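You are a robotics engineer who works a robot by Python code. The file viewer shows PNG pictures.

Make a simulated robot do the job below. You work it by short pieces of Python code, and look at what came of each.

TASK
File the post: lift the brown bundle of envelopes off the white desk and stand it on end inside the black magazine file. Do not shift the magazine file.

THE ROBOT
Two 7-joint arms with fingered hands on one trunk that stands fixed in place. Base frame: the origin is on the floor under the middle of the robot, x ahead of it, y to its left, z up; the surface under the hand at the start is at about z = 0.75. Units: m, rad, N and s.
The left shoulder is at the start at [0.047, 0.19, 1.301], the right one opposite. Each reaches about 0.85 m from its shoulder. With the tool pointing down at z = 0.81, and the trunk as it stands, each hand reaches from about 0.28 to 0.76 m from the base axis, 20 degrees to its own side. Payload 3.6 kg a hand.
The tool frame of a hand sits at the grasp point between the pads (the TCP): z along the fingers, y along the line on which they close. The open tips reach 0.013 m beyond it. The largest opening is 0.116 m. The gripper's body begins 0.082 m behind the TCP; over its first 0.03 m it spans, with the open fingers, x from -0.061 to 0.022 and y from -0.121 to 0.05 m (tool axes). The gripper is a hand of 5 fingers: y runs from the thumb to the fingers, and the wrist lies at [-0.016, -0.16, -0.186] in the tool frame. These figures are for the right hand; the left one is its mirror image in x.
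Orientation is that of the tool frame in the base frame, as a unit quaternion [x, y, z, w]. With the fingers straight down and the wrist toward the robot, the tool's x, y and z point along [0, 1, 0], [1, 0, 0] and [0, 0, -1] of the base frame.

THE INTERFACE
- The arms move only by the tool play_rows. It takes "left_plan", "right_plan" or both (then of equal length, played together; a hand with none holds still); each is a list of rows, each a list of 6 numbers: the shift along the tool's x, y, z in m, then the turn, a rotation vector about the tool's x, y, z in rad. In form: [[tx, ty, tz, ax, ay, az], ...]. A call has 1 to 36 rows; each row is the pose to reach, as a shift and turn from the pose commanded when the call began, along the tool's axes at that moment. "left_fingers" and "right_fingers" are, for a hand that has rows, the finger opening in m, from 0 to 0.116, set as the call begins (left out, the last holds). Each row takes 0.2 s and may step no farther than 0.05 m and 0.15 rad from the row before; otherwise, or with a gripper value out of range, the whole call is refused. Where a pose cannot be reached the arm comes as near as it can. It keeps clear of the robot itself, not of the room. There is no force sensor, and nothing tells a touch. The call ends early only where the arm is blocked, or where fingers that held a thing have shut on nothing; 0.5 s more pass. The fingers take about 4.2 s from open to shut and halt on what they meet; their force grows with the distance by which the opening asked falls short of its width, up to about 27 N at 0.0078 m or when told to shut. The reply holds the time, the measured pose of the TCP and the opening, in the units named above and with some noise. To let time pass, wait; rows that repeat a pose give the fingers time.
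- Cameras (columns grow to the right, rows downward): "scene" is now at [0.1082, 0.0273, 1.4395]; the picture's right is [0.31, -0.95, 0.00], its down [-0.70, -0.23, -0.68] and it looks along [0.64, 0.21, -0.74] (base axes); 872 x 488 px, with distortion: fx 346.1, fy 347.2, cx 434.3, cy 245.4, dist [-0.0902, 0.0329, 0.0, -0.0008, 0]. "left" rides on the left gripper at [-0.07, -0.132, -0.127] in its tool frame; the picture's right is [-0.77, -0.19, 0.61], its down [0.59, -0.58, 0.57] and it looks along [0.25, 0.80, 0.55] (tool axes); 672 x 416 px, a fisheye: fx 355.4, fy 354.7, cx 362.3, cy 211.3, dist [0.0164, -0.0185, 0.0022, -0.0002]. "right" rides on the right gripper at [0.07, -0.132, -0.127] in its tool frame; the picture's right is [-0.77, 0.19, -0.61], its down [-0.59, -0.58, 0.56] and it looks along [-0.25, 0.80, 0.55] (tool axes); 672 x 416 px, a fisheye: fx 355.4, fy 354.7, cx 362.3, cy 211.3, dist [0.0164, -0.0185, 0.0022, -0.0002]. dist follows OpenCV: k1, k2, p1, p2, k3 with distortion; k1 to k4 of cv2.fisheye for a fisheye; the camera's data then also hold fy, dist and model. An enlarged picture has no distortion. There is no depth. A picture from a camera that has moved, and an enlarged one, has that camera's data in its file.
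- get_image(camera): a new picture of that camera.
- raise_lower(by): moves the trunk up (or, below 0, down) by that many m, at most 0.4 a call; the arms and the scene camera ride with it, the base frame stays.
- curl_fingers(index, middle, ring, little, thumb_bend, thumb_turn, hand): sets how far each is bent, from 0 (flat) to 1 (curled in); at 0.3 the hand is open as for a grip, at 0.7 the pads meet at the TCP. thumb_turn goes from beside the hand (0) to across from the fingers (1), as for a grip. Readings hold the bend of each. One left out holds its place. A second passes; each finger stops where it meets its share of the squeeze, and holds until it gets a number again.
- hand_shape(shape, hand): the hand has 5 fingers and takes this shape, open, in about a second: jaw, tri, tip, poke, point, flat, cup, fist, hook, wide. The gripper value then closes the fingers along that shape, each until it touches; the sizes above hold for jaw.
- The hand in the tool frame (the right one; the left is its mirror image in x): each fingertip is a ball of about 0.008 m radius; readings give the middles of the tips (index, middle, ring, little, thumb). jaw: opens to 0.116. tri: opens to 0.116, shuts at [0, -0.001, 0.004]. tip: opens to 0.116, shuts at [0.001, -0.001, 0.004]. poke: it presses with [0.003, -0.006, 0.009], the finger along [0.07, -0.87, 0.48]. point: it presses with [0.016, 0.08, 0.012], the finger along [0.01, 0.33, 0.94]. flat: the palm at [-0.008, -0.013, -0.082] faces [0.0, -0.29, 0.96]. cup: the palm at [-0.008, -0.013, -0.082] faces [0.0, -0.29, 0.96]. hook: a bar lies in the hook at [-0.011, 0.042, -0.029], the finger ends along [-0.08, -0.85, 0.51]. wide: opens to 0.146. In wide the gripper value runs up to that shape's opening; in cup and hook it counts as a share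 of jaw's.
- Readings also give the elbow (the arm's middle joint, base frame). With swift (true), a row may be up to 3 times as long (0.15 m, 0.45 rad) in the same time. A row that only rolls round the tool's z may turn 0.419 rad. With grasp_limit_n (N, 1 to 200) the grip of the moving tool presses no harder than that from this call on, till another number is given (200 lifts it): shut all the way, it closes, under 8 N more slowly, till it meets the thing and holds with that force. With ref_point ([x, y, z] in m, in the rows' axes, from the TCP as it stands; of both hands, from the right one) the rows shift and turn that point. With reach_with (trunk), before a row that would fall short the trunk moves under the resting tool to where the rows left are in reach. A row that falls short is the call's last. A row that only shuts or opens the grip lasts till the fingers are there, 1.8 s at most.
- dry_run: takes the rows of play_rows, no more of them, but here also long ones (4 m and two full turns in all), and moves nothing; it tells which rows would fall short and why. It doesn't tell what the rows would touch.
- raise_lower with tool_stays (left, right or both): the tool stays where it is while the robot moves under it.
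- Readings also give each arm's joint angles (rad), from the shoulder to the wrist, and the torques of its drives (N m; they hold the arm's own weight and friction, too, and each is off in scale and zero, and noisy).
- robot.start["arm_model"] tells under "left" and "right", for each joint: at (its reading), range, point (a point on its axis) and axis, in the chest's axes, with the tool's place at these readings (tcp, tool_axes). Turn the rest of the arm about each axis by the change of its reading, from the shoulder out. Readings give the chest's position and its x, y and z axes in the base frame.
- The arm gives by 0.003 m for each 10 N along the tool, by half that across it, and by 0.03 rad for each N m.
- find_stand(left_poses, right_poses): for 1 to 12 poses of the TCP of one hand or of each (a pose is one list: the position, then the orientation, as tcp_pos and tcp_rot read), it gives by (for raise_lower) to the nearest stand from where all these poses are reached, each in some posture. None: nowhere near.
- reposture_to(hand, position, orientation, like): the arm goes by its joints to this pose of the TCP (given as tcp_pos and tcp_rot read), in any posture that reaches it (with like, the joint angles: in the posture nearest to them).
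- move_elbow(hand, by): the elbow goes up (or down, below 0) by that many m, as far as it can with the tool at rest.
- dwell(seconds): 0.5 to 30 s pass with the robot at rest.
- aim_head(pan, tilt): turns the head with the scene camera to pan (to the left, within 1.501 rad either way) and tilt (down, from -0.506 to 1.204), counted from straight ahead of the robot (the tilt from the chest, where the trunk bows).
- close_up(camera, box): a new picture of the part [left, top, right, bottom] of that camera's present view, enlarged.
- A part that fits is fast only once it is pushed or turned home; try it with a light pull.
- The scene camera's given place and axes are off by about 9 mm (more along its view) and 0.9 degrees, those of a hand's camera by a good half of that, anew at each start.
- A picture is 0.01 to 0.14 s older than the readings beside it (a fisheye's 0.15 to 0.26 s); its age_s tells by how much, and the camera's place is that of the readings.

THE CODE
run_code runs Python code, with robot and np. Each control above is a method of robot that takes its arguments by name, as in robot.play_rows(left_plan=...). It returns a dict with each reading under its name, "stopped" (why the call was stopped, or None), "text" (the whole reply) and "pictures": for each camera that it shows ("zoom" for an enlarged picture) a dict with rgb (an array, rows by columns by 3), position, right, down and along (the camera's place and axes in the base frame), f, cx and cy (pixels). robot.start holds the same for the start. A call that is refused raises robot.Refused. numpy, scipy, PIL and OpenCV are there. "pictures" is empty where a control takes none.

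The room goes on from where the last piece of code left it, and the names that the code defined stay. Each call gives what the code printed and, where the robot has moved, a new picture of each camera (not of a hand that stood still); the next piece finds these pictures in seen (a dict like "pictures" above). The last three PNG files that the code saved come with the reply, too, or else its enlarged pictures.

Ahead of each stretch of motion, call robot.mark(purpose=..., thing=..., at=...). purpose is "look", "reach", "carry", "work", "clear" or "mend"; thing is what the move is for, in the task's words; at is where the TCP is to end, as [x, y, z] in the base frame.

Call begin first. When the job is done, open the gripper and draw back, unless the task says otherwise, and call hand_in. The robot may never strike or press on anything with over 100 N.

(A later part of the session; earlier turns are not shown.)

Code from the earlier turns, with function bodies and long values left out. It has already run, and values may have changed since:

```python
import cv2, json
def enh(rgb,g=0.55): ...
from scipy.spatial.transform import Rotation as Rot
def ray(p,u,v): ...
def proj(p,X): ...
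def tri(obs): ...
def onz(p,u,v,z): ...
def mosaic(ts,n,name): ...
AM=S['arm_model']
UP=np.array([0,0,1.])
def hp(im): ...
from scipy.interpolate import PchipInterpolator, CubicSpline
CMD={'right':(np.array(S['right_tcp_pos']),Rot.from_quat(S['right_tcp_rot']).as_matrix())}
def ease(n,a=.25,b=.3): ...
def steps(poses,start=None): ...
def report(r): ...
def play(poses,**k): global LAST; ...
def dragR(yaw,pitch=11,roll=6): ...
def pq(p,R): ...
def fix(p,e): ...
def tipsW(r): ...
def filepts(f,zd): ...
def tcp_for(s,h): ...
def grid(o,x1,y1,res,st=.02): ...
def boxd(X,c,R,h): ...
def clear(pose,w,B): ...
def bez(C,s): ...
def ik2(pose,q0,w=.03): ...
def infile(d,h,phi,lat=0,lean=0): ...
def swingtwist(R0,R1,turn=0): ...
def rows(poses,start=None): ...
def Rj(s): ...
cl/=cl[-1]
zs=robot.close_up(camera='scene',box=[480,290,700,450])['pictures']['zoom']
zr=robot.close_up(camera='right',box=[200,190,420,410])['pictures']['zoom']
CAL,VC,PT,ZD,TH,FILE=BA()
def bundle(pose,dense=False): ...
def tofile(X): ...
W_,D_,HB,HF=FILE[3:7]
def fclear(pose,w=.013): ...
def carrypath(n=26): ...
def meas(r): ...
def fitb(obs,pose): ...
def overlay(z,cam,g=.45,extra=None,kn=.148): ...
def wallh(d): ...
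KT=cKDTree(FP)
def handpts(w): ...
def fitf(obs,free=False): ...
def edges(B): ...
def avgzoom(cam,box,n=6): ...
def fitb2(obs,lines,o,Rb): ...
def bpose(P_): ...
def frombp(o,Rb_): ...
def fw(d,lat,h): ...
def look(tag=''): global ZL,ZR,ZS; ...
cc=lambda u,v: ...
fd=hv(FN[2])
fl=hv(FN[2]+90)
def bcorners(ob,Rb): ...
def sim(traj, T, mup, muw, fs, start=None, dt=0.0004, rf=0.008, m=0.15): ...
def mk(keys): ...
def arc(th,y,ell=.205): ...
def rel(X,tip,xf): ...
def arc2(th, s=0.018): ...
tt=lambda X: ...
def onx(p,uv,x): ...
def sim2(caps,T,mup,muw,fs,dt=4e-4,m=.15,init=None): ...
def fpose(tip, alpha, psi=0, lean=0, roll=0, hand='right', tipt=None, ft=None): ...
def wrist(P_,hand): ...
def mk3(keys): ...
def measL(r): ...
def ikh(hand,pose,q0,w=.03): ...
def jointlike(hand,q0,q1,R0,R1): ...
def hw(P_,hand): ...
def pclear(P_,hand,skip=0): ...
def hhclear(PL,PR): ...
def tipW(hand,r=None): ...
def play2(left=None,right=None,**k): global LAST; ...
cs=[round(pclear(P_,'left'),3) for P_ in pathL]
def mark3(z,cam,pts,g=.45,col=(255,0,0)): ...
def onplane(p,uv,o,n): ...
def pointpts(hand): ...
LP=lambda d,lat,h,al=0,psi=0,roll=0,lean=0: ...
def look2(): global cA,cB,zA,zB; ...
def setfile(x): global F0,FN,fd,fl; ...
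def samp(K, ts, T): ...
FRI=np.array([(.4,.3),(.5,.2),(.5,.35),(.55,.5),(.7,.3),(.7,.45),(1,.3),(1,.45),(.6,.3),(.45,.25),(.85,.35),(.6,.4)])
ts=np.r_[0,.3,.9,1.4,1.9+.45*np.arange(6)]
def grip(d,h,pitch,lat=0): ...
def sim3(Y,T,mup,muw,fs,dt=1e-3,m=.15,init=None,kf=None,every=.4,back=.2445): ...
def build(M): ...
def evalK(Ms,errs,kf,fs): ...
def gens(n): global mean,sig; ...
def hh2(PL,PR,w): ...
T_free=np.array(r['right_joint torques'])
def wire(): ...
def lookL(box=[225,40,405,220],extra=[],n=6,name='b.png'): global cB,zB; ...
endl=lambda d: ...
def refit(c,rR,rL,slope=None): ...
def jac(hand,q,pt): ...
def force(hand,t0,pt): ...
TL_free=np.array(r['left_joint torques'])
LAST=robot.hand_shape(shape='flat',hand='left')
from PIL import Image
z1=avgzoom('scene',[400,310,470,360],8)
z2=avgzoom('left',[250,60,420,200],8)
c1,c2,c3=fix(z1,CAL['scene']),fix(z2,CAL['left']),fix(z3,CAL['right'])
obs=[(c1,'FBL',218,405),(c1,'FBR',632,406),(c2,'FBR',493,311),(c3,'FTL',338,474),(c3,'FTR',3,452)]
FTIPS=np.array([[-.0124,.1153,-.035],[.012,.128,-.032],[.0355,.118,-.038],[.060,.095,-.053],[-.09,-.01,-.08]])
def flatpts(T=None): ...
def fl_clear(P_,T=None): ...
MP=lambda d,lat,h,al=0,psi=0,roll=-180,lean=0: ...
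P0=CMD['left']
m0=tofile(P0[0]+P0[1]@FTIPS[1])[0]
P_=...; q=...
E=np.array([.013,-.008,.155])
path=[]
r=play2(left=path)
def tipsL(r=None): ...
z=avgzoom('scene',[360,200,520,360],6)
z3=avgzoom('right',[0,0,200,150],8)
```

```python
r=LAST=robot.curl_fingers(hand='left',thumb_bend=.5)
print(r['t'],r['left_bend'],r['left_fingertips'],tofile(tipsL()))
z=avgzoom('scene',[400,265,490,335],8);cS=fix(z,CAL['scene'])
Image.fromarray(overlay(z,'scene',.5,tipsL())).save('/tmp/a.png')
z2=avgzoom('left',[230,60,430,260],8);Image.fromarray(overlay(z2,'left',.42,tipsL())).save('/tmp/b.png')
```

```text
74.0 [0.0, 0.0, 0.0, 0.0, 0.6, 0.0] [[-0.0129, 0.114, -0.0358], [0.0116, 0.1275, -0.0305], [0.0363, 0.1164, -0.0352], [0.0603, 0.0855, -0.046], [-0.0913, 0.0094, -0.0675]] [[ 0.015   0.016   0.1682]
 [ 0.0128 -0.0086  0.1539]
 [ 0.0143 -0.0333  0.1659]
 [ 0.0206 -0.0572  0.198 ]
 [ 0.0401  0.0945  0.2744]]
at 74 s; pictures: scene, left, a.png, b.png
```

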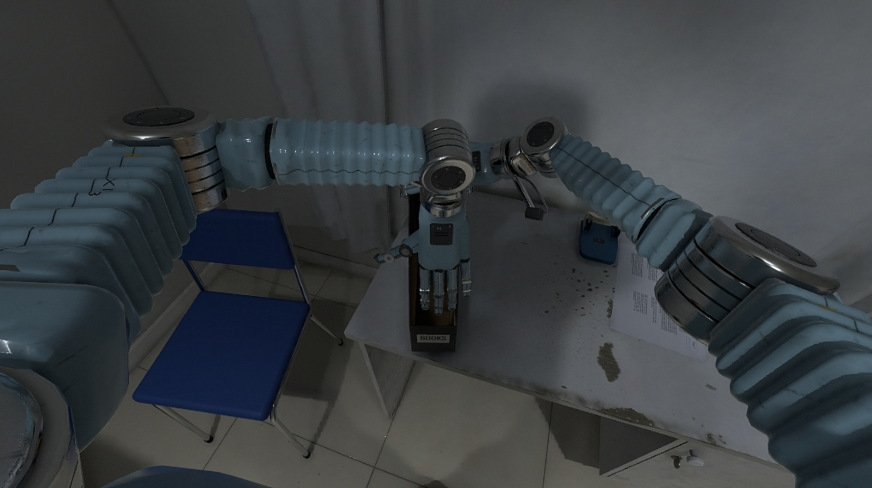

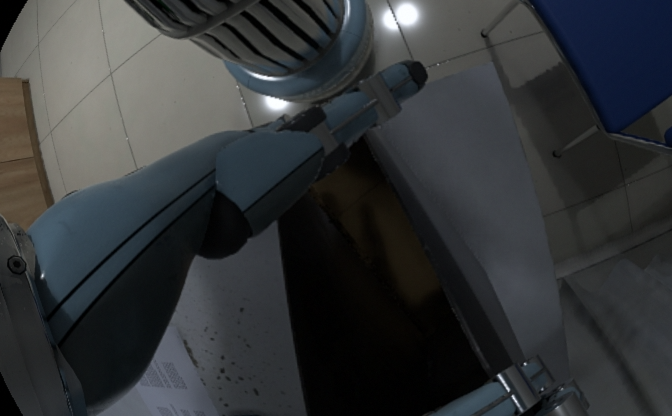

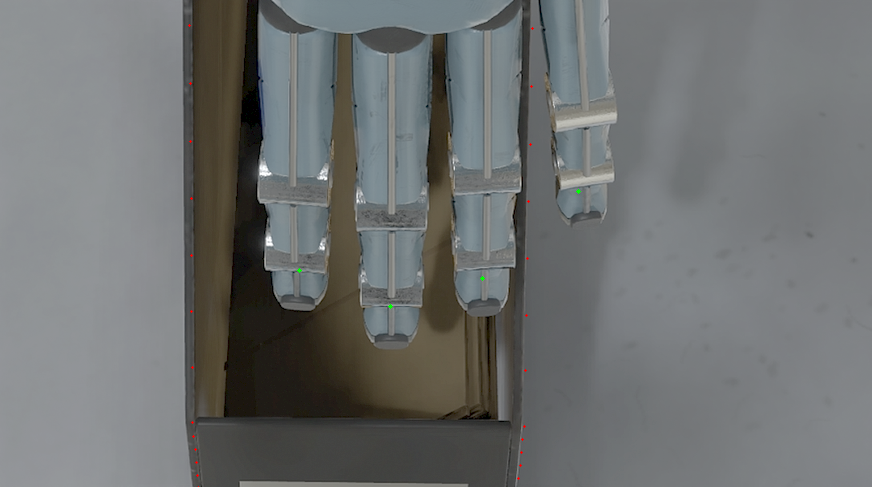

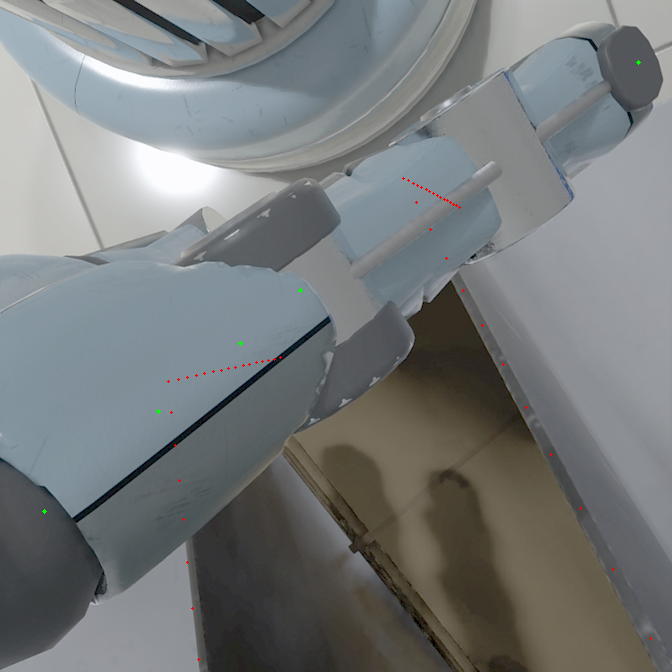

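```python
def atd(c,u,v,d):
    o,dr=ray(c,u,v);t=(d-tofile(o)[0][0])/(dr@fd);return tofile(o+dr*t)[0]
def onslope(c,u,v):
    o,dr=ray(c,u,v);n=fd*.8-UP*.6;A=fw(0,0,HF);t=(A-o)@n/(dr@n);return tofile(o+dr*t)[0]
g=z['rgb'].astype(float).mean(2)
for nm,uv in dict(ringPIPr=(521,175),ringDIPr=(516,258),ringtipr=(509,295),ringprox=(520,60),litPIPl=(547,110),litDIPl=(554,178),litprox=(541,20),midPIPl=(356,215),midPIPr=(427,215),idxPIPl=(258,190)).items(): print(nm,atd(cS,*uv,.008))
for uv in[(515,350),(523,350),(512,415),(521,415),(185,350),(193,350),(183,100),(191,100),(522,100),(531,100)]: print(uv,onslope(cS,*uv))
print(tofile(onz(cS,510,421,ZD+HF+.001)),tofile(onz(cS,198,418,ZD+HF+.001)))
zz=avgzoom('scene',[435,280,480,330],8);Image.fromarray(overlay(zz,'scene',.5,tipsL())).save('/tmp/a.png')
print(tofile(onz(cS,470,408,ZD+.091)))
z3=avgzoom('right',[0,40,130,150],8);c3=fix(z3,CAL['right']);Image.fromarray(overlay(z3,'right',.42,tipsL())).save('/tmp/c.png')
```

```text
ringPIPr [ 0.008  -0.0406  0.2228]
ringDIPr [ 0.008  -0.0412  0.1855]
ringtipr [ 0.008  -0.0402  0.1677]
ringprox [ 0.008  -0.038   0.2693]
litPIPl [ 0.008  -0.0455  0.2499]
litDIPl [ 0.008  -0.0489  0.2216]
litprox [ 0.008  -0.0421  0.2843]
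midPIPl [0.008  0.0006 0.2046]
midPIPr [ 0.008  -0.0175  0.2049]
idxPIPl [0.008  0.0253 0.2152]
(515, 350) [ 0.0135 -0.0438  0.1309]
(523, 350) [ 0.0135 -0.046   0.1309]
(512, 415) [ 0.0019 -0.0433  0.1154]
(521, 415) [ 0.0019 -0.0458  0.1155]
(185, 350) [0.0129 0.0485 0.1301]
(193, 350) [0.0129 0.0462 0.1301]
(183, 100) [0.0564 0.0486 0.1881]
(191, 100) [0.0564 0.0464 0.1881]
(522, 100) [ 0.0569 -0.0443  0.1888]
(531, 100) [ 0.0569 -0.0468  0.1888]
[[ 0.0009 -0.0428  0.1139]] [[0.0008 0.0449 0.1139]]
[[ 0.0179 -0.0327  0.091 ]]
at 74 s; pictures: a.png, c.png
```

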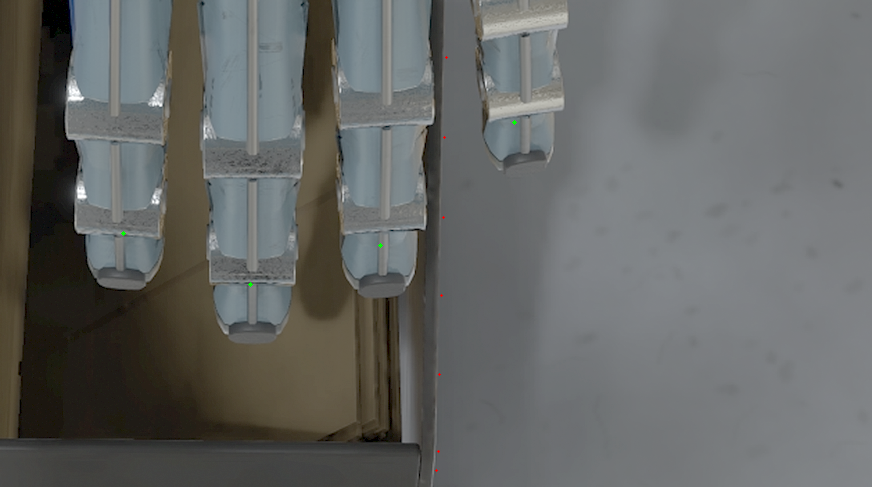

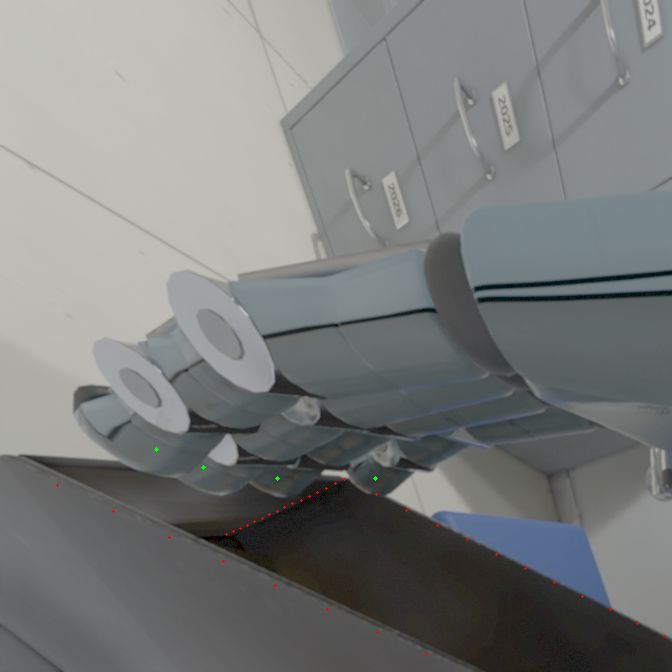

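```python
cZ=fix(zz,CAL['scene'])
def atlat(c,u,v,l):
    o,dr=ray(c,u,v);t=(l-tofile(o)[0][1])/(dr@fl);return tofile(o+dr*t)[0]
print('nail little',tofile(tri([(cZ,526,160),(c3,85,392)])[0]),tri([(cZ,526,160),(c3,85,392)])[1])
for nm,uv in dict(dipc=(139,387),dipa=(100,340),dipb=(182,432),pipc=(220,333),pipa=(176,272),pipb=(266,391)).items(): print(nm,atlat(c3,*uv,-.0655))
print('cam',tofile(c3['position']),tofile(cZ['position']))
print(tofile(tipsL()))
print('bundle apex',tofile(onz(cZ,375,437,ZD+.091)),tofile(onz(cZ,395,437,ZD+.083)))
zb=avgzoom('scene',[436,312,466,330],12);Image.fromarray(overlay(zb,'scene',.45)).save('/tmp/a.png')
z2=avgzoom('left',[270,130,520,400],10);c2=fix(z2,CAL['left'])
ex=np.array([fw(d,l,.058-l) for d in (.014,.236) for l in np.linspace(-.033,.043,8)]+[fw(.2445,l,.003) for l in np.linspace(-.043,.043,8)])
Image.fromarray(overlay(z2,'left',.38,ex)).save('/tmp/b.png')
```

```text
nail little [[ 0.0116 -0.0597  0.1982]] [0.0009, 0.0009]
dipc [ 0.0183 -0.0655  0.2231]
dipa [ 0.0118 -0.0655  0.223 ]
dipb [ 0.0255 -0.0655  0.2246]
pipc [ 0.019  -0.0655  0.2512]
pipa [ 0.0119 -0.0655  0.2509]
pipb [ 0.0269 -0.0655  0.2525]
cam [[ 0.068  -0.1376  0.3492]] [[-0.3386 -0.0036  0.7143]]
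[[ 0.015   0.016   0.1682]
 [ 0.0128 -0.0086  0.1539]
 [ 0.0143 -0.0333  0.1659]
 [ 0.0206 -0.0572  0.198 ]
 [ 0.0401  0.0945  0.2744]]
bundle apex [[ 0.0154 -0.0352  0.091 ]] [[ 0.02   -0.0399  0.083 ]]
at 74 s; pictures: a.png, b.png
```

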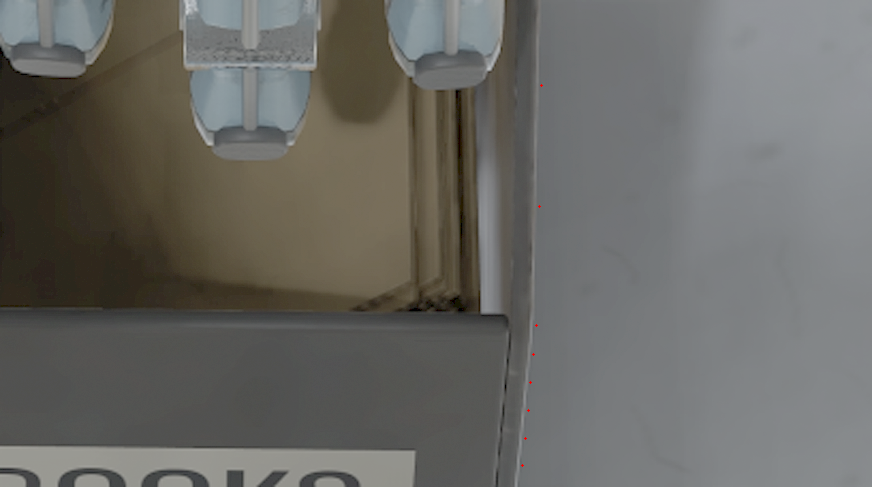

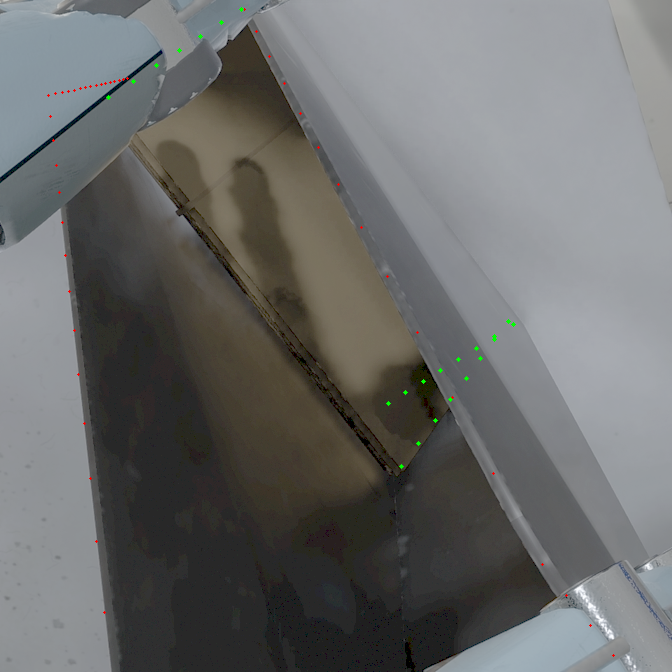

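```python
FTIPS=np.array(LAST['left_fingertips'])
def mpath(keys,n):
    K=np.array(keys,float);s=np.r_[0,np.cumsum(np.linalg.norm(np.diff(K[:,:3],axis=0),axis=1)+.0005*np.abs(np.diff(K[:,3:],axis=0)).sum(1)+1e-6)];s/=s[-1]
    return [MP(k[0],k[1],k[2],al=k[3],psi=k[4],lean=k[5]) for k in PchipInterpolator(s,K,axis=0)(ease(n) if n>2 else np.arange(1,n+1)/n)]
def go(keys,n,**kw):
    global KC
    path=mpath([KC]+keys,n);r=play2(left=path,**kw);KC=list(keys[-1])
    print('tips',tofile(tipsL())[:4].round(4).tolist(),'tool',r['left_fingertips'][1:3]);print('F left',force('left',TL_free,FTIPS[1])[0].round(1),'F right',force('right',T_free,[0,0,0])[0].round(1),'right tcp',tofile(meas(r)[0])[0]);return r
TL_free=np.array(LAST['left_joint torques'])
KC=[*tofile(CMD['left'][0]+CMD['left'][1]@FTIPS[1])[0],0,0,0];print(KC)
robot.mark(purpose='mend',thing='bundle of envelopes',at=[float(v) for v in MP(.012,-.008,.06)[0]])
r=go([[.0145,-.0083,.125,0,-3,0],[.0145,-.0083,.102,0,-3,0],[.0125,-.0083,.094,0,-3,0]],9)
def see(n=8):
    global zs,cs,zl,cl,zr,cr
    zs=avgzoom('scene',[400,300,490,356],n);cs=fix(zs,CAL['scene']);Image.fromarray(overlay(zs,'scene',.45,tipsL())).save('/tmp/a.png')
    zl=avgzoom('left',[270,100,570,416],n);cl=fix(zl,CAL['left']);Image.fromarray(overlay(zl,'left',.38,ex[:16])).save('/tmp/b.png')
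    zr=avgzoom('right',[0,40,130,150],n);cr=fix(zr,CAL['right']);Image.fromarray(overlay(zr,'right',.42,tipsL())).save('/tmp/c.png')
see()
```

```text
[np.float64(0.01454832272719602), np.float64(-0.00760000000000001), np.float64(0.15467953669094847), 0, 0, 0]
stopped None t 76.2
left err [-0.0002 -0.0001 -0.0002] [-0.0026  0.0012  0.0041] tip in file [0.0155 0.0155 0.1083]
   [0.0, 0.01, 0.0, 0.0, 0.5, 0.0] [-0.0129, 0.114, -0.0358] [1.103, 0.836, -1.318, 1.691, 1.082, -1.297, -1.744] [13.69, 3.29, 5.8, 1.61, 0.61, -0.12, -0.04]
tips [[0.0155, 0.0155, 0.1083], [0.0137, -0.0095, 0.0933], [0.0124, -0.0336, 0.106], [0.0175, -0.0578, 0.1382]] tool [[0.0121, 0.1273, -0.0288], [0.0363, 0.1164, -0.0352]]
F left [ 2.3 -0.1  3.1] F right [ 0.6 -0.2  8.4] right tcp [ 0.1979 -0.0049  0.2897]
at 76 s; pictures: scene, left, a.png, b.png, c.png
```

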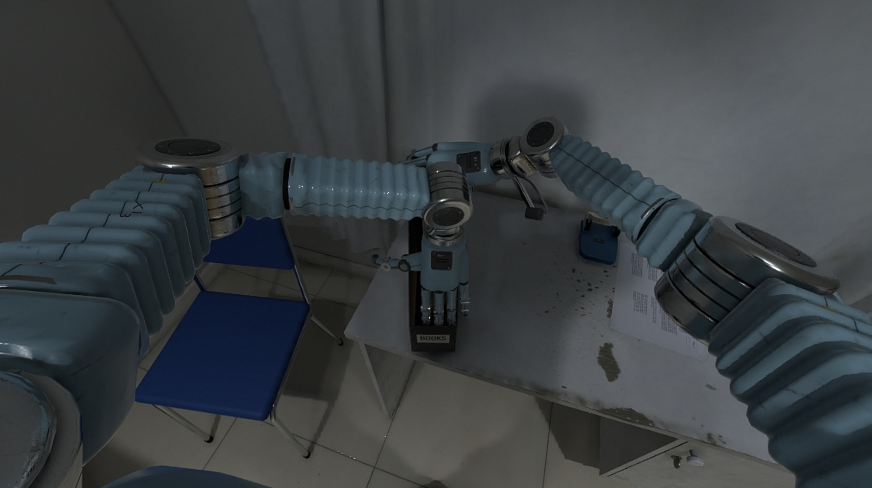

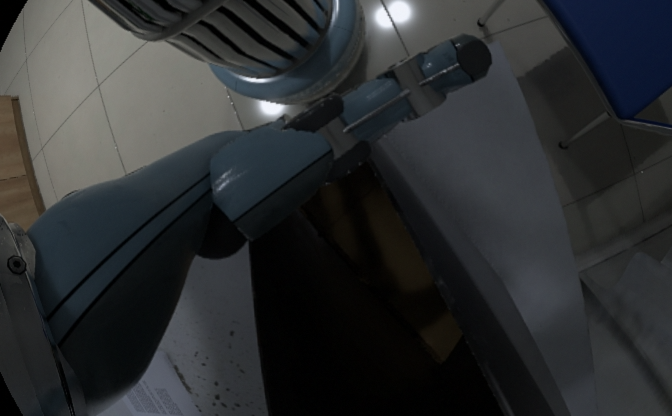

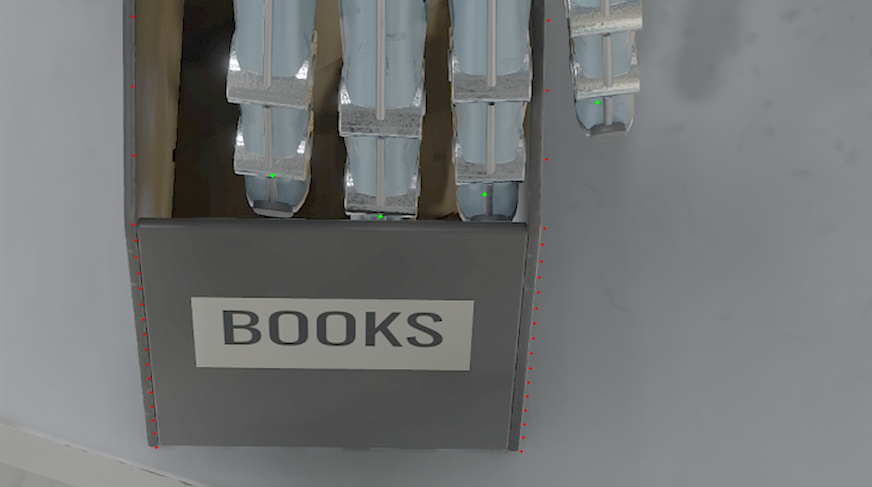

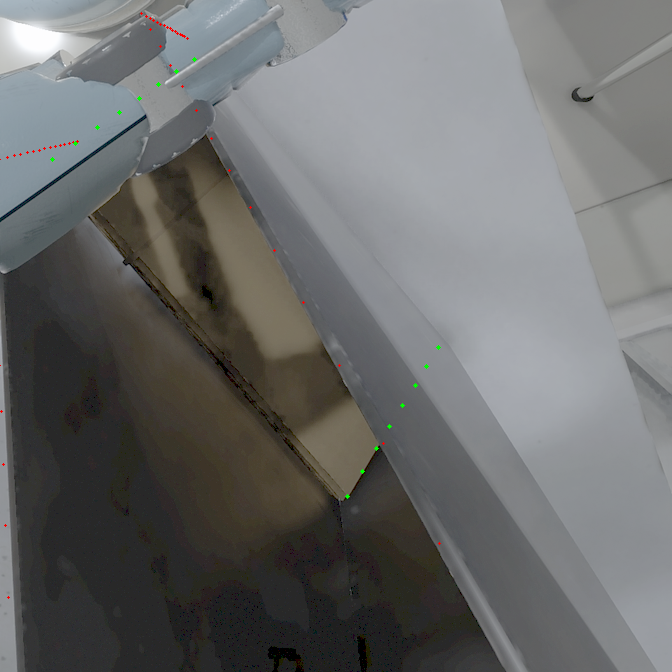

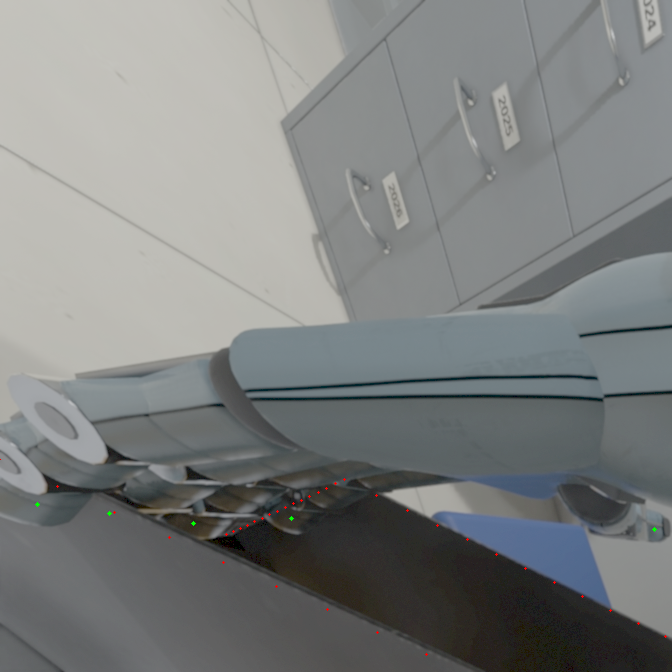

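```python
zl0=zl;cl0=cl
for h in (.089,.0868,.0848,.083):
    r=go([[.0133,-.0080,h,0,-3,0]],1)
    F=force('left',TL_free,FTIPS[2])[0]
    if F[2]>5.5 or r['stopped']: break
see()
```

```text
stopped None t 76.7
left err [-0.0001 -0.0012  0.0021] [-0.0061  0.0039  0.0039] tip in file [0.0158 0.0145 0.1059]
   [0.0, 0.01, 0.0, 0.0, 0.5, 0.0] [-0.0129, 0.114, -0.0358] [1.1, 0.831, -1.318, 1.679, 1.087, -1.29, -1.752] [11.89, 3.49, 4.54, 1.49, 0.83, -0.12, -0.04]
tips [[0.0158, 0.0145, 0.1059], [0.0143, -0.0091, 0.0921], [0.0127, -0.0346, 0.1037], [0.0179, -0.0588, 0.136]] tool [[0.0107, 0.1262, -0.0291], [0.0363, 0.1164, -0.0352]]
F left [ 3.1 -0.1  6.6] F right [ 0.5 -0.6  8.7] right tcp [ 0.1978 -0.0049  0.2898]
at 77 s; pictures: scene, left, a.png, b.png, c.png
```

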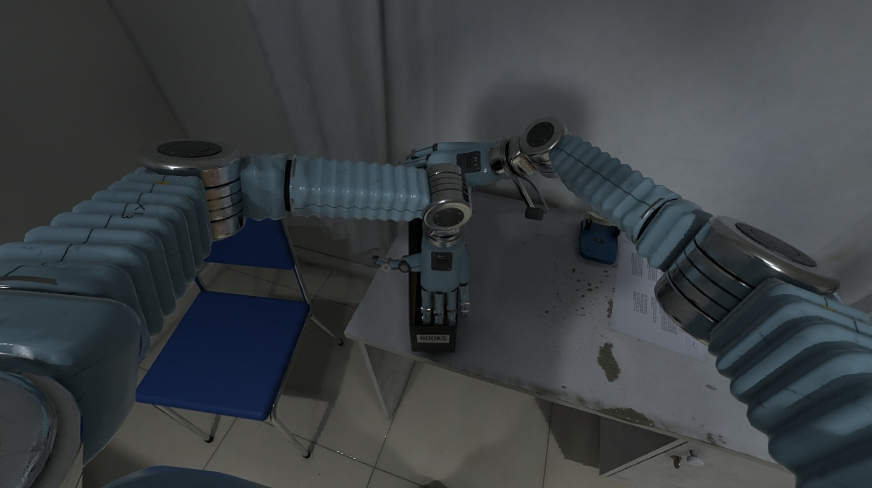

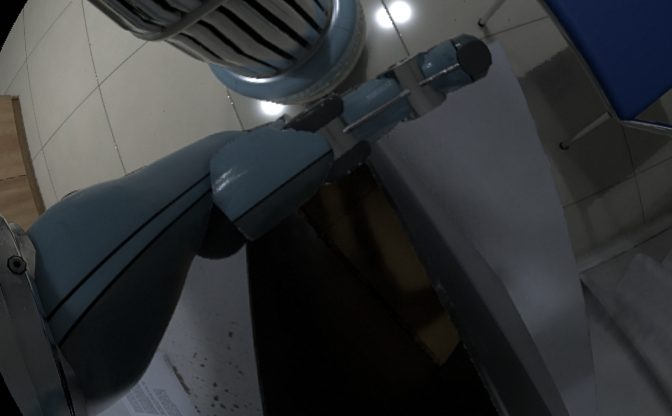

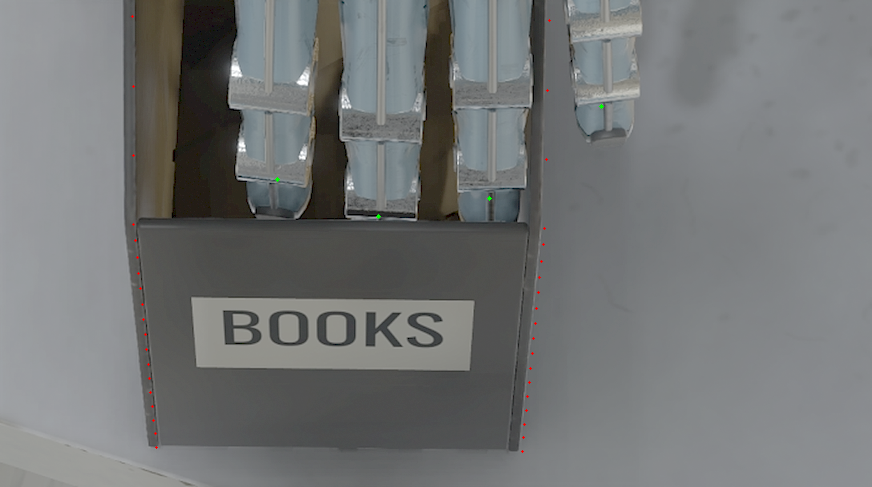

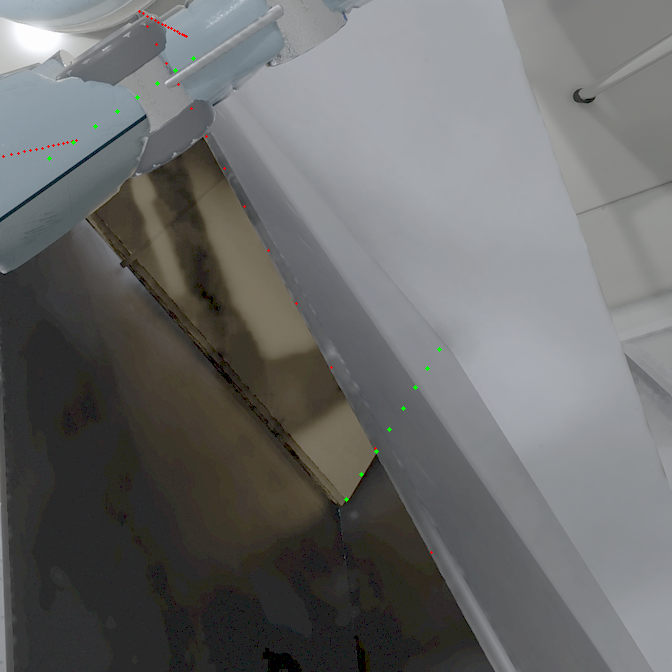

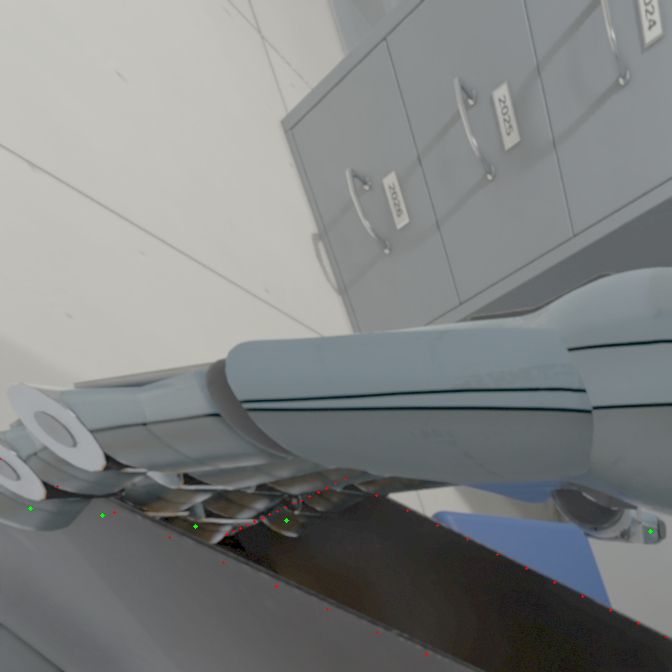

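```python
zt=avgzoom('right',[0,0,200,150],1);ct=fix(zt,CAL['right'])
Pold=(np.array([0.3386,0.0968,1.0223]),Rot.from_quat([0.498,0.709,-0.409,-0.285]).as_matrix());ti=tofile(Pold[0]+Pold[1]@np.array([-.0129,.114,-.0358]))[0];print('tip',ti)
for nm,uv,dl in[('dipc',(298,322),-.008),('dip pad side',(277,285),-.008),('dip bracket',(325,365),-.008),('dip bracket far',(375,378),.008),('nail near',(275,392),-.005),('nail far',(320,397),.005),('tipend',(243,345),0),('tip pad',(245,327),0),('pipc',(376,266),-.009),('pip bracket',(400,319),-.009),('pip bracket far',(458,344),.009),('pip pad',(352,213),-.009)]:
    print(nm,(atlat(ct,*uv,ti[1]+dl)-ti).round(4))
zb=avgzoom('scene',[420,310,460,334],12);Image.fromarray(overlay(zb,'scene',.45,tipsL())).save('/tmp/a.png')
zr=avgzoom('right',[10,110,80,160],12);cr=fix(zr,CAL['right']);Image.fromarray(overlay(zr,'right',.42,tipsL())).save('/tmp/c.png')
```

```text
tip [-0.0061 -0.0115  0.1945]
dipc [ 0.0004 -0.008   0.0225]
dip pad side [-0.0062 -0.008   0.023 ]
dip bracket [ 0.0091 -0.008   0.0229]
dip bracket far [0.0079 0.008  0.021 ]
nail near [ 0.0068 -0.005  -0.0048]
nail far [ 0.0071  0.005  -0.0012]
tipend [-0.0069  0.     -0.0114]
tip pad [-0.0093 -0.     -0.0062]
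pipc [ 0.0009 -0.009   0.0559]
pip bracket [ 0.0097 -0.009   0.0553]
pip bracket far [0.0096 0.009  0.0554]
pip pad [-0.0071 -0.009   0.0566]
at 77 s; pictures: a.png, c.png
```

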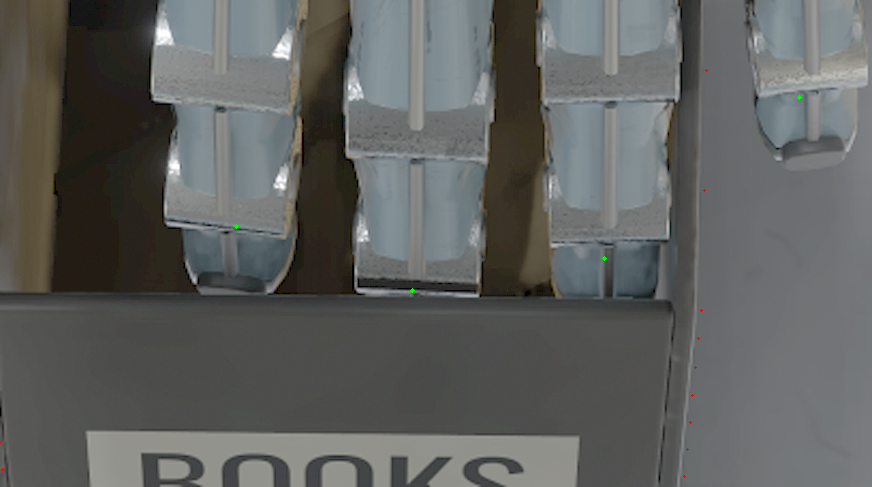

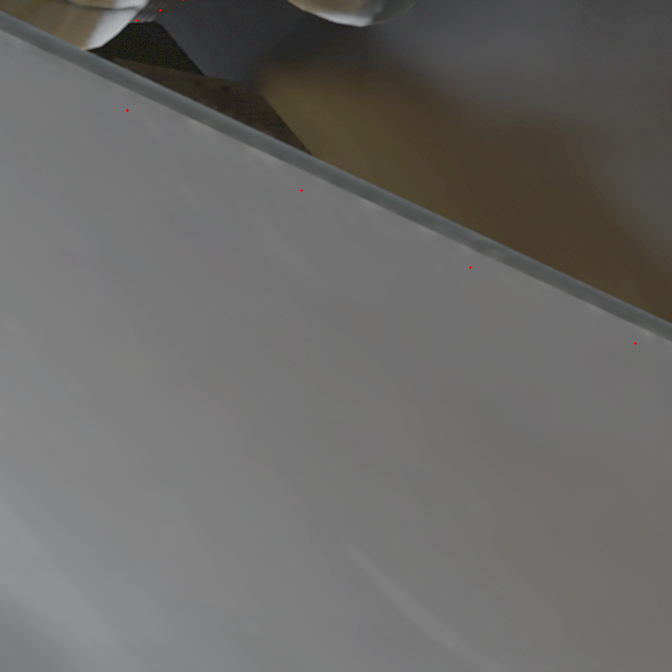

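```python
FTIPS[4]=LAST['left_fingertips'][4];print(FTIPS)
for al in(0,-4,-6,-8):
    P_=MP(.011,-.008,.06,al,-3);h=flatpts();X=tofile(P_[0]+h[:,:3]@P_[1].T);c=KT.query(X)[0]-h[:,3]-.0015
    print(al,fl_clear(P_),'thumb',c[80:90].min().round(4),'palm',[c[i*20+14:i*20+20].min().round(4) for i in range(4)],'cam',c[-2].round(4),X[-2])
z=avgzoom('scene',[360,220,490,350],8);cS=fix(z,CAL['scene']);P_=measL(LAST)
Image.fromarray(overlay(z,'scene',.5,P_[0]+flatpts()[:,:3]@P_[1].T)).save('/tmp/a.png')
z3=avgzoom('right',[0,0,330,260],8);c3=fix(z3,CAL['right']);Image.fromarray(overlay(z3,'right',.42,P_[0]+flatpts()[:,:3]@P_[1].T)).save('/tmp/c.png')
```

```text
[[-0.0129  0.114  -0.0358]
 [ 0.0116  0.1275 -0.0305]
 [ 0.0363  0.1164 -0.0352]
 [ 0.0603  0.0855 -0.046 ]
 [-0.103  -0.0241 -0.0751]]
0 (-0.0038, 65, 0.0467) thumb 0.0208 palm [np.float64(0.0269), np.float64(0.0325), np.float64(0.0209), np.float64(0.0165)] cam 0.0534 [0.062  0.071  0.3329]
-4 (-0.0049, 66, 0.0305) thumb 0.0099 palm [np.float64(0.0223), np.float64(0.0276), np.float64(0.0144), np.float64(0.009)] cam 0.0366 [0.0809 0.07   0.329 ]
-6 (-0.0057, 67, 0.0219) thumb 0.0045 palm [np.float64(0.0203), np.float64(0.0254), np.float64(0.0112), np.float64(0.0051)] cam 0.0282 [0.0902 0.0696 0.3265]
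-8 (-0.0064, 68, 0.0139) thumb -0.0007 palm [np.float64(0.0184), np.float64(0.0233), np.float64(0.0081), np.float64(0.0012)] cam 0.0198 [0.0995 0.0691 0.3237]
at 77 s; pictures: a.png, c.png
```

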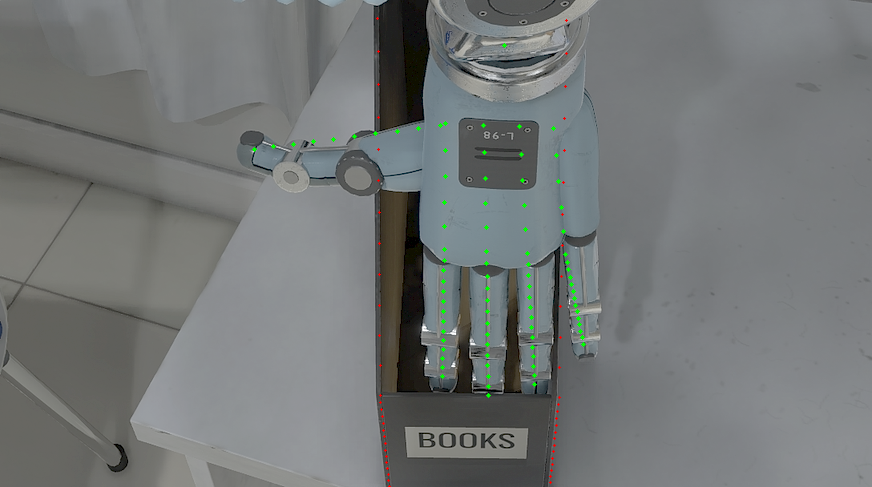

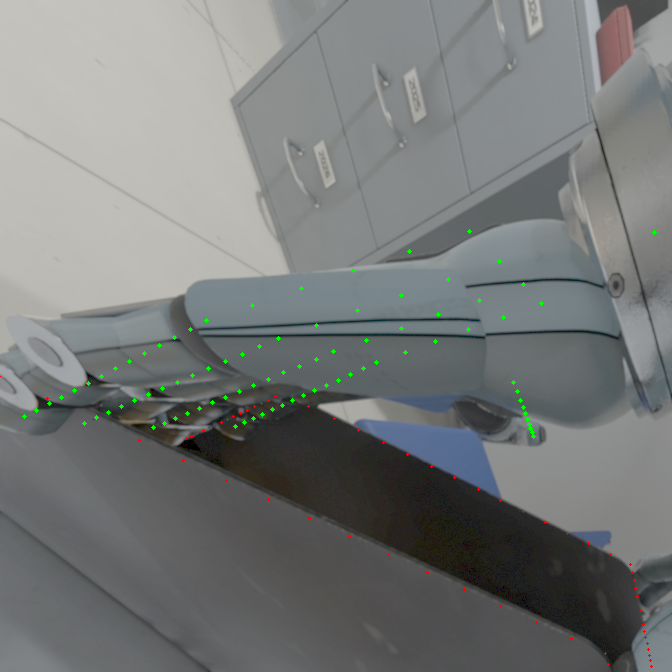

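```python
z2=avgzoom('left',[190,20,500,300],8);c2=fix(z2,CAL['left']);o,dr=ray(cS,360,179)
pts=np.array([o+dr*t for t in np.arange(.54,.66,.01)]);print(tofile(pts).round(3),proj(c2,pts).round(0))
Image.fromarray(overlay(z2,'left',.45,pts)).save('/tmp/b.png');print(tofile(c2['position']))
```

```text
[[-0.002  0.046  0.295]
 [ 0.004  0.046  0.287]
 [ 0.01   0.047  0.28 ]
 [ 0.017  0.048  0.272]
 [ 0.023  0.049  0.264]
 [ 0.029  0.05   0.256]
 [ 0.035  0.051  0.248]
 [ 0.041  0.052  0.241]
 [ 0.048  0.053  0.233]
 [ 0.054  0.054  0.225]
 [ 0.06   0.055  0.217]
 [ 0.066  0.055  0.21 ]] [[-131.   -3.]
 [ -29.   66.]
 [  54.  121.]
 [ 123.  168.]
 [ 181.  207.]
 [ 232.  240.]
 [ 275.  269.]
 [ 313.  295.]
 [ 346.  317.]
 [ 376.  337.]
 [ 402.  355.]
 [ 426.  371.]]
[[0.0659 0.0725 0.3626]]
at 77 s; pictures: b.png
```

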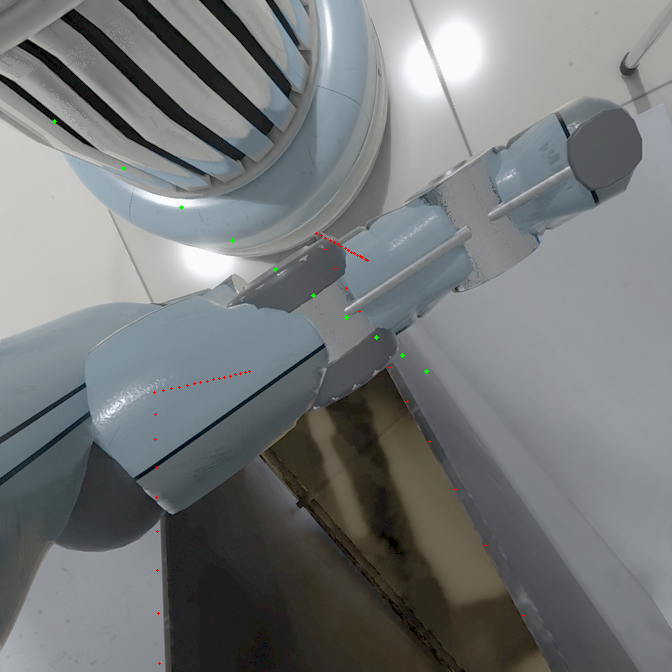

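```python
r=go([[.0135,-.008,.093,-3,-3,0],[.0115,-.008,.0915,-6,-3,0]],3)
for h in (.089,.087,.085):
    r=go([[.0115,-.0080,h,-6,-3,0]],1)
    F=force('left',TL_free,FTIPS[2])[0]
    if F[2]>5.5 or r['stopped'] or np.abs(np.array(r['left_fingertips'][2])-FTIPS[2]).max()>.001: break
see()
```

```text
stopped None t 77.8
left err [-0.0011 -0.0008 -0.0005] [-0.0079 -0.0008  0.0038] tip in file [0.015  0.0149 0.105 ]
   [0.0, 0.01, 0.0, 0.0, 0.5, 0.0] [-0.0129, 0.114, -0.0358] [1.107, 0.798, -1.297, 1.541, 1.218, -1.292, -1.892] [14.8, 3.18, 5.0, 1.21, 0.34, -0.45, 0.03]
tips [[0.015, 0.0149, 0.105], [0.0113, -0.0102, 0.091], [0.0117, -0.0344, 0.1029], [0.02, -0.0584, 0.1346]] tool [[0.0122, 0.1269, -0.0294], [0.0365, 0.1165, -0.035]]
F left [ 2.  -0.7  2.6] F right [-0.6 -0.2  8.7] right tcp [ 0.1978 -0.0048  0.2898]
stopped None t 78.3
left err [-0.0008 -0.0019  0.0002] [-0.0113  0.0007  0.0006] tip in file [0.0148 0.0138 0.1034]
   [0.0, 0.01, 0.0, 0.0, 0.5, 0.0] [-0.0129, 0.114, -0.0358] [1.107, 0.794, -1.297, 1.534, 1.218, -1.29, -1.895] [13.1, 3.39, 4.6, 1.27, 0.54, -0.41, -0.09]
tips [[0.0148, 0.0138, 0.1034], [0.011, -0.0112, 0.0895], [0.0126, -0.0353, 0.1021], [0.0197, -0.0594, 0.1332]] tool [[0.0122, 0.1269, -0.0294], [0.0363, 0.1153, -0.0344]]
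F left [ 2.9 -0.7  4.8] F right [-0.8 -0.6  9.3] right tcp [ 0.1978 -0.0048  0.2898]
at 78 s; pictures: scene, left, a.png, b.png, c.png
```

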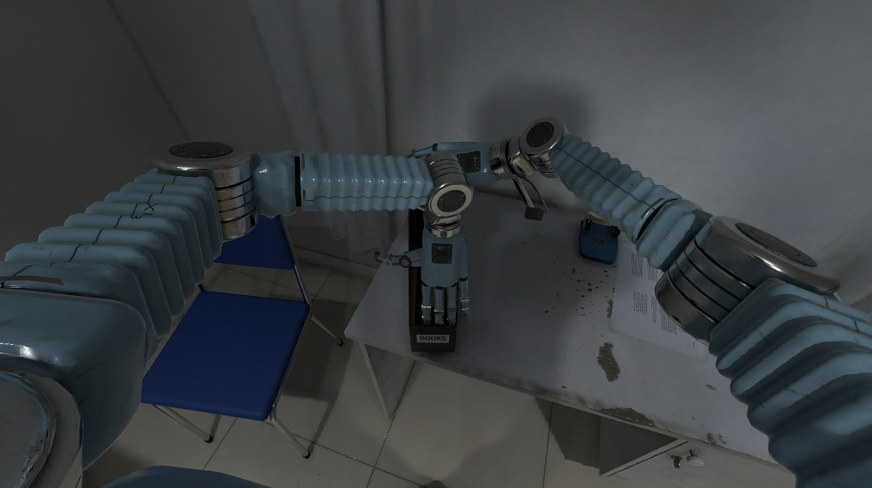

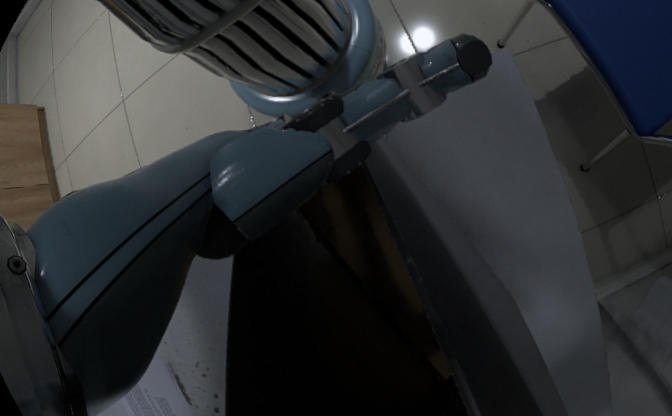

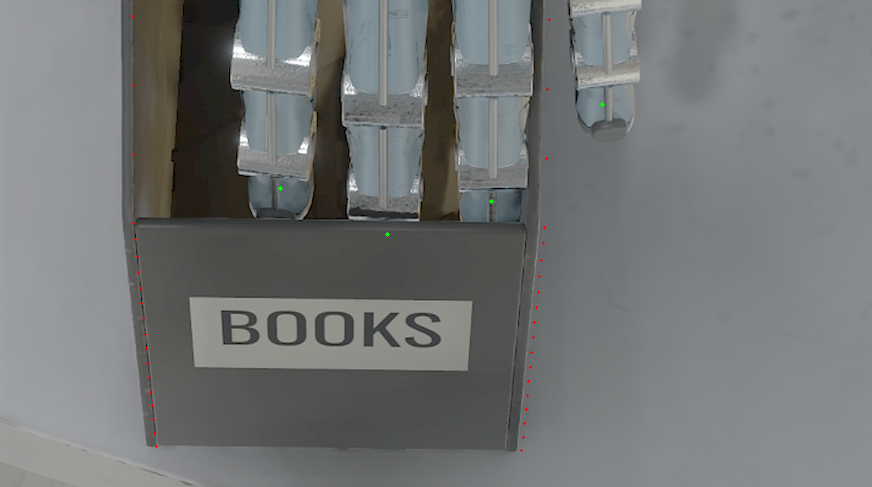

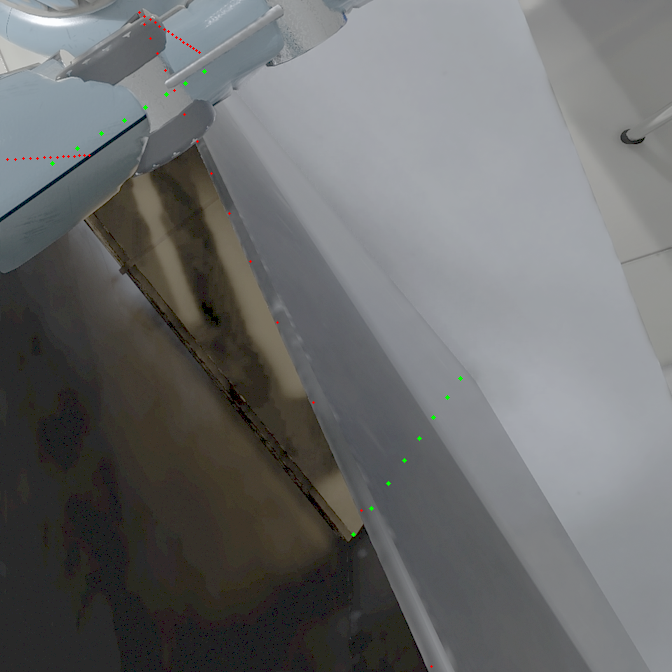

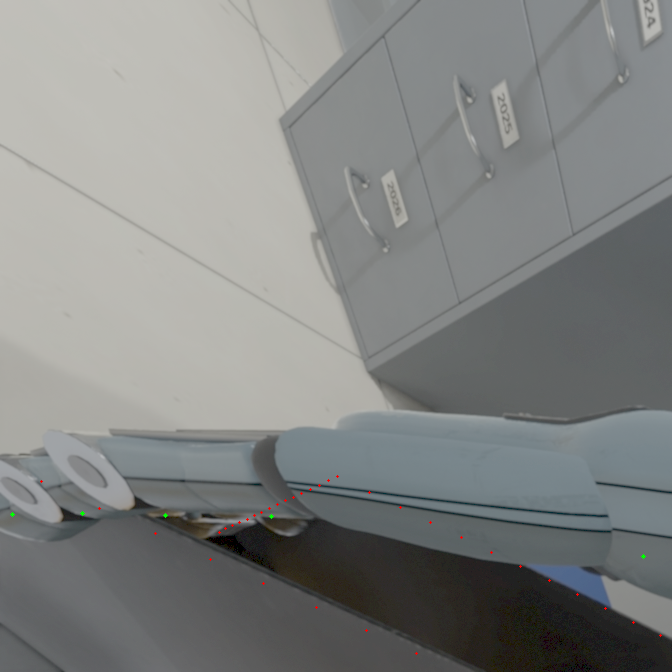

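```python
def backcorner(n=14):
    p=robot.get_image(camera='left')['pictures']['left'];u,v=proj(fix(p,CAL['left']),fw(.24,-.036,.088))[0]
    u=int(u);v=int(min(v,380));z=avgzoom('left',[u-35,v-35,u+35,v+35],n);c=fix(z,CAL['left'])
    im=np.clip(z['rgb'].astype(float)*5,0,255).astype(np.uint8);im=enh(im,.6).copy()
    for uu,vv in proj(c,np.array([fw(d,-.034,.092) for d in(.225,.230,.235,.240,.245)])): cv2.circle(im,(int(uu),int(vv)),2,(0,255,0),-1)
    for uu,vv in proj(c,np.array([fw(.245,-.0437,h) for h in np.arange(.08,.13,.01)])): cv2.circle(im,(int(uu),int(vv)),2,(255,0,0),-1)
    return im
b0=backcorner()
r=go([[.0205,-.0065,.0885,-6,-3,0]],4)
b1=backcorner();see();mosaic([b0,b1],2,'/tmp/c.png')
```

```text
stopped None t 79.3
left err [-0.0032 -0.0028  0.0002] [-0.0177  0.0158  0.0031] tip in file [0.0201 0.0149 0.1045]
   [0.0, 0.0, 0.0, 0.0, 0.5, 0.0] [-0.0129, 0.114, -0.0358] [1.108, 0.785, -1.292, 1.492, 1.243, -1.286, -1.934] [16.41, 5.67, 5.9, -0.53, -1.01, -0.22, -0.1]
tips [[0.0201, 0.0149, 0.1045], [0.0134, -0.0083, 0.0898], [0.0123, -0.0343, 0.1026], [0.0256, -0.0582, 0.1343]] tool [[0.0104, 0.1292, -0.0311], [0.0366, 0.1192, -0.0385]]
F left [-2.4 -1.5  1.9] F right [1.4 0.3 8.5] right tcp [ 0.1979 -0.0047  0.2898]
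at 79 s; pictures: scene, left, a.png, b.png, c.png
```

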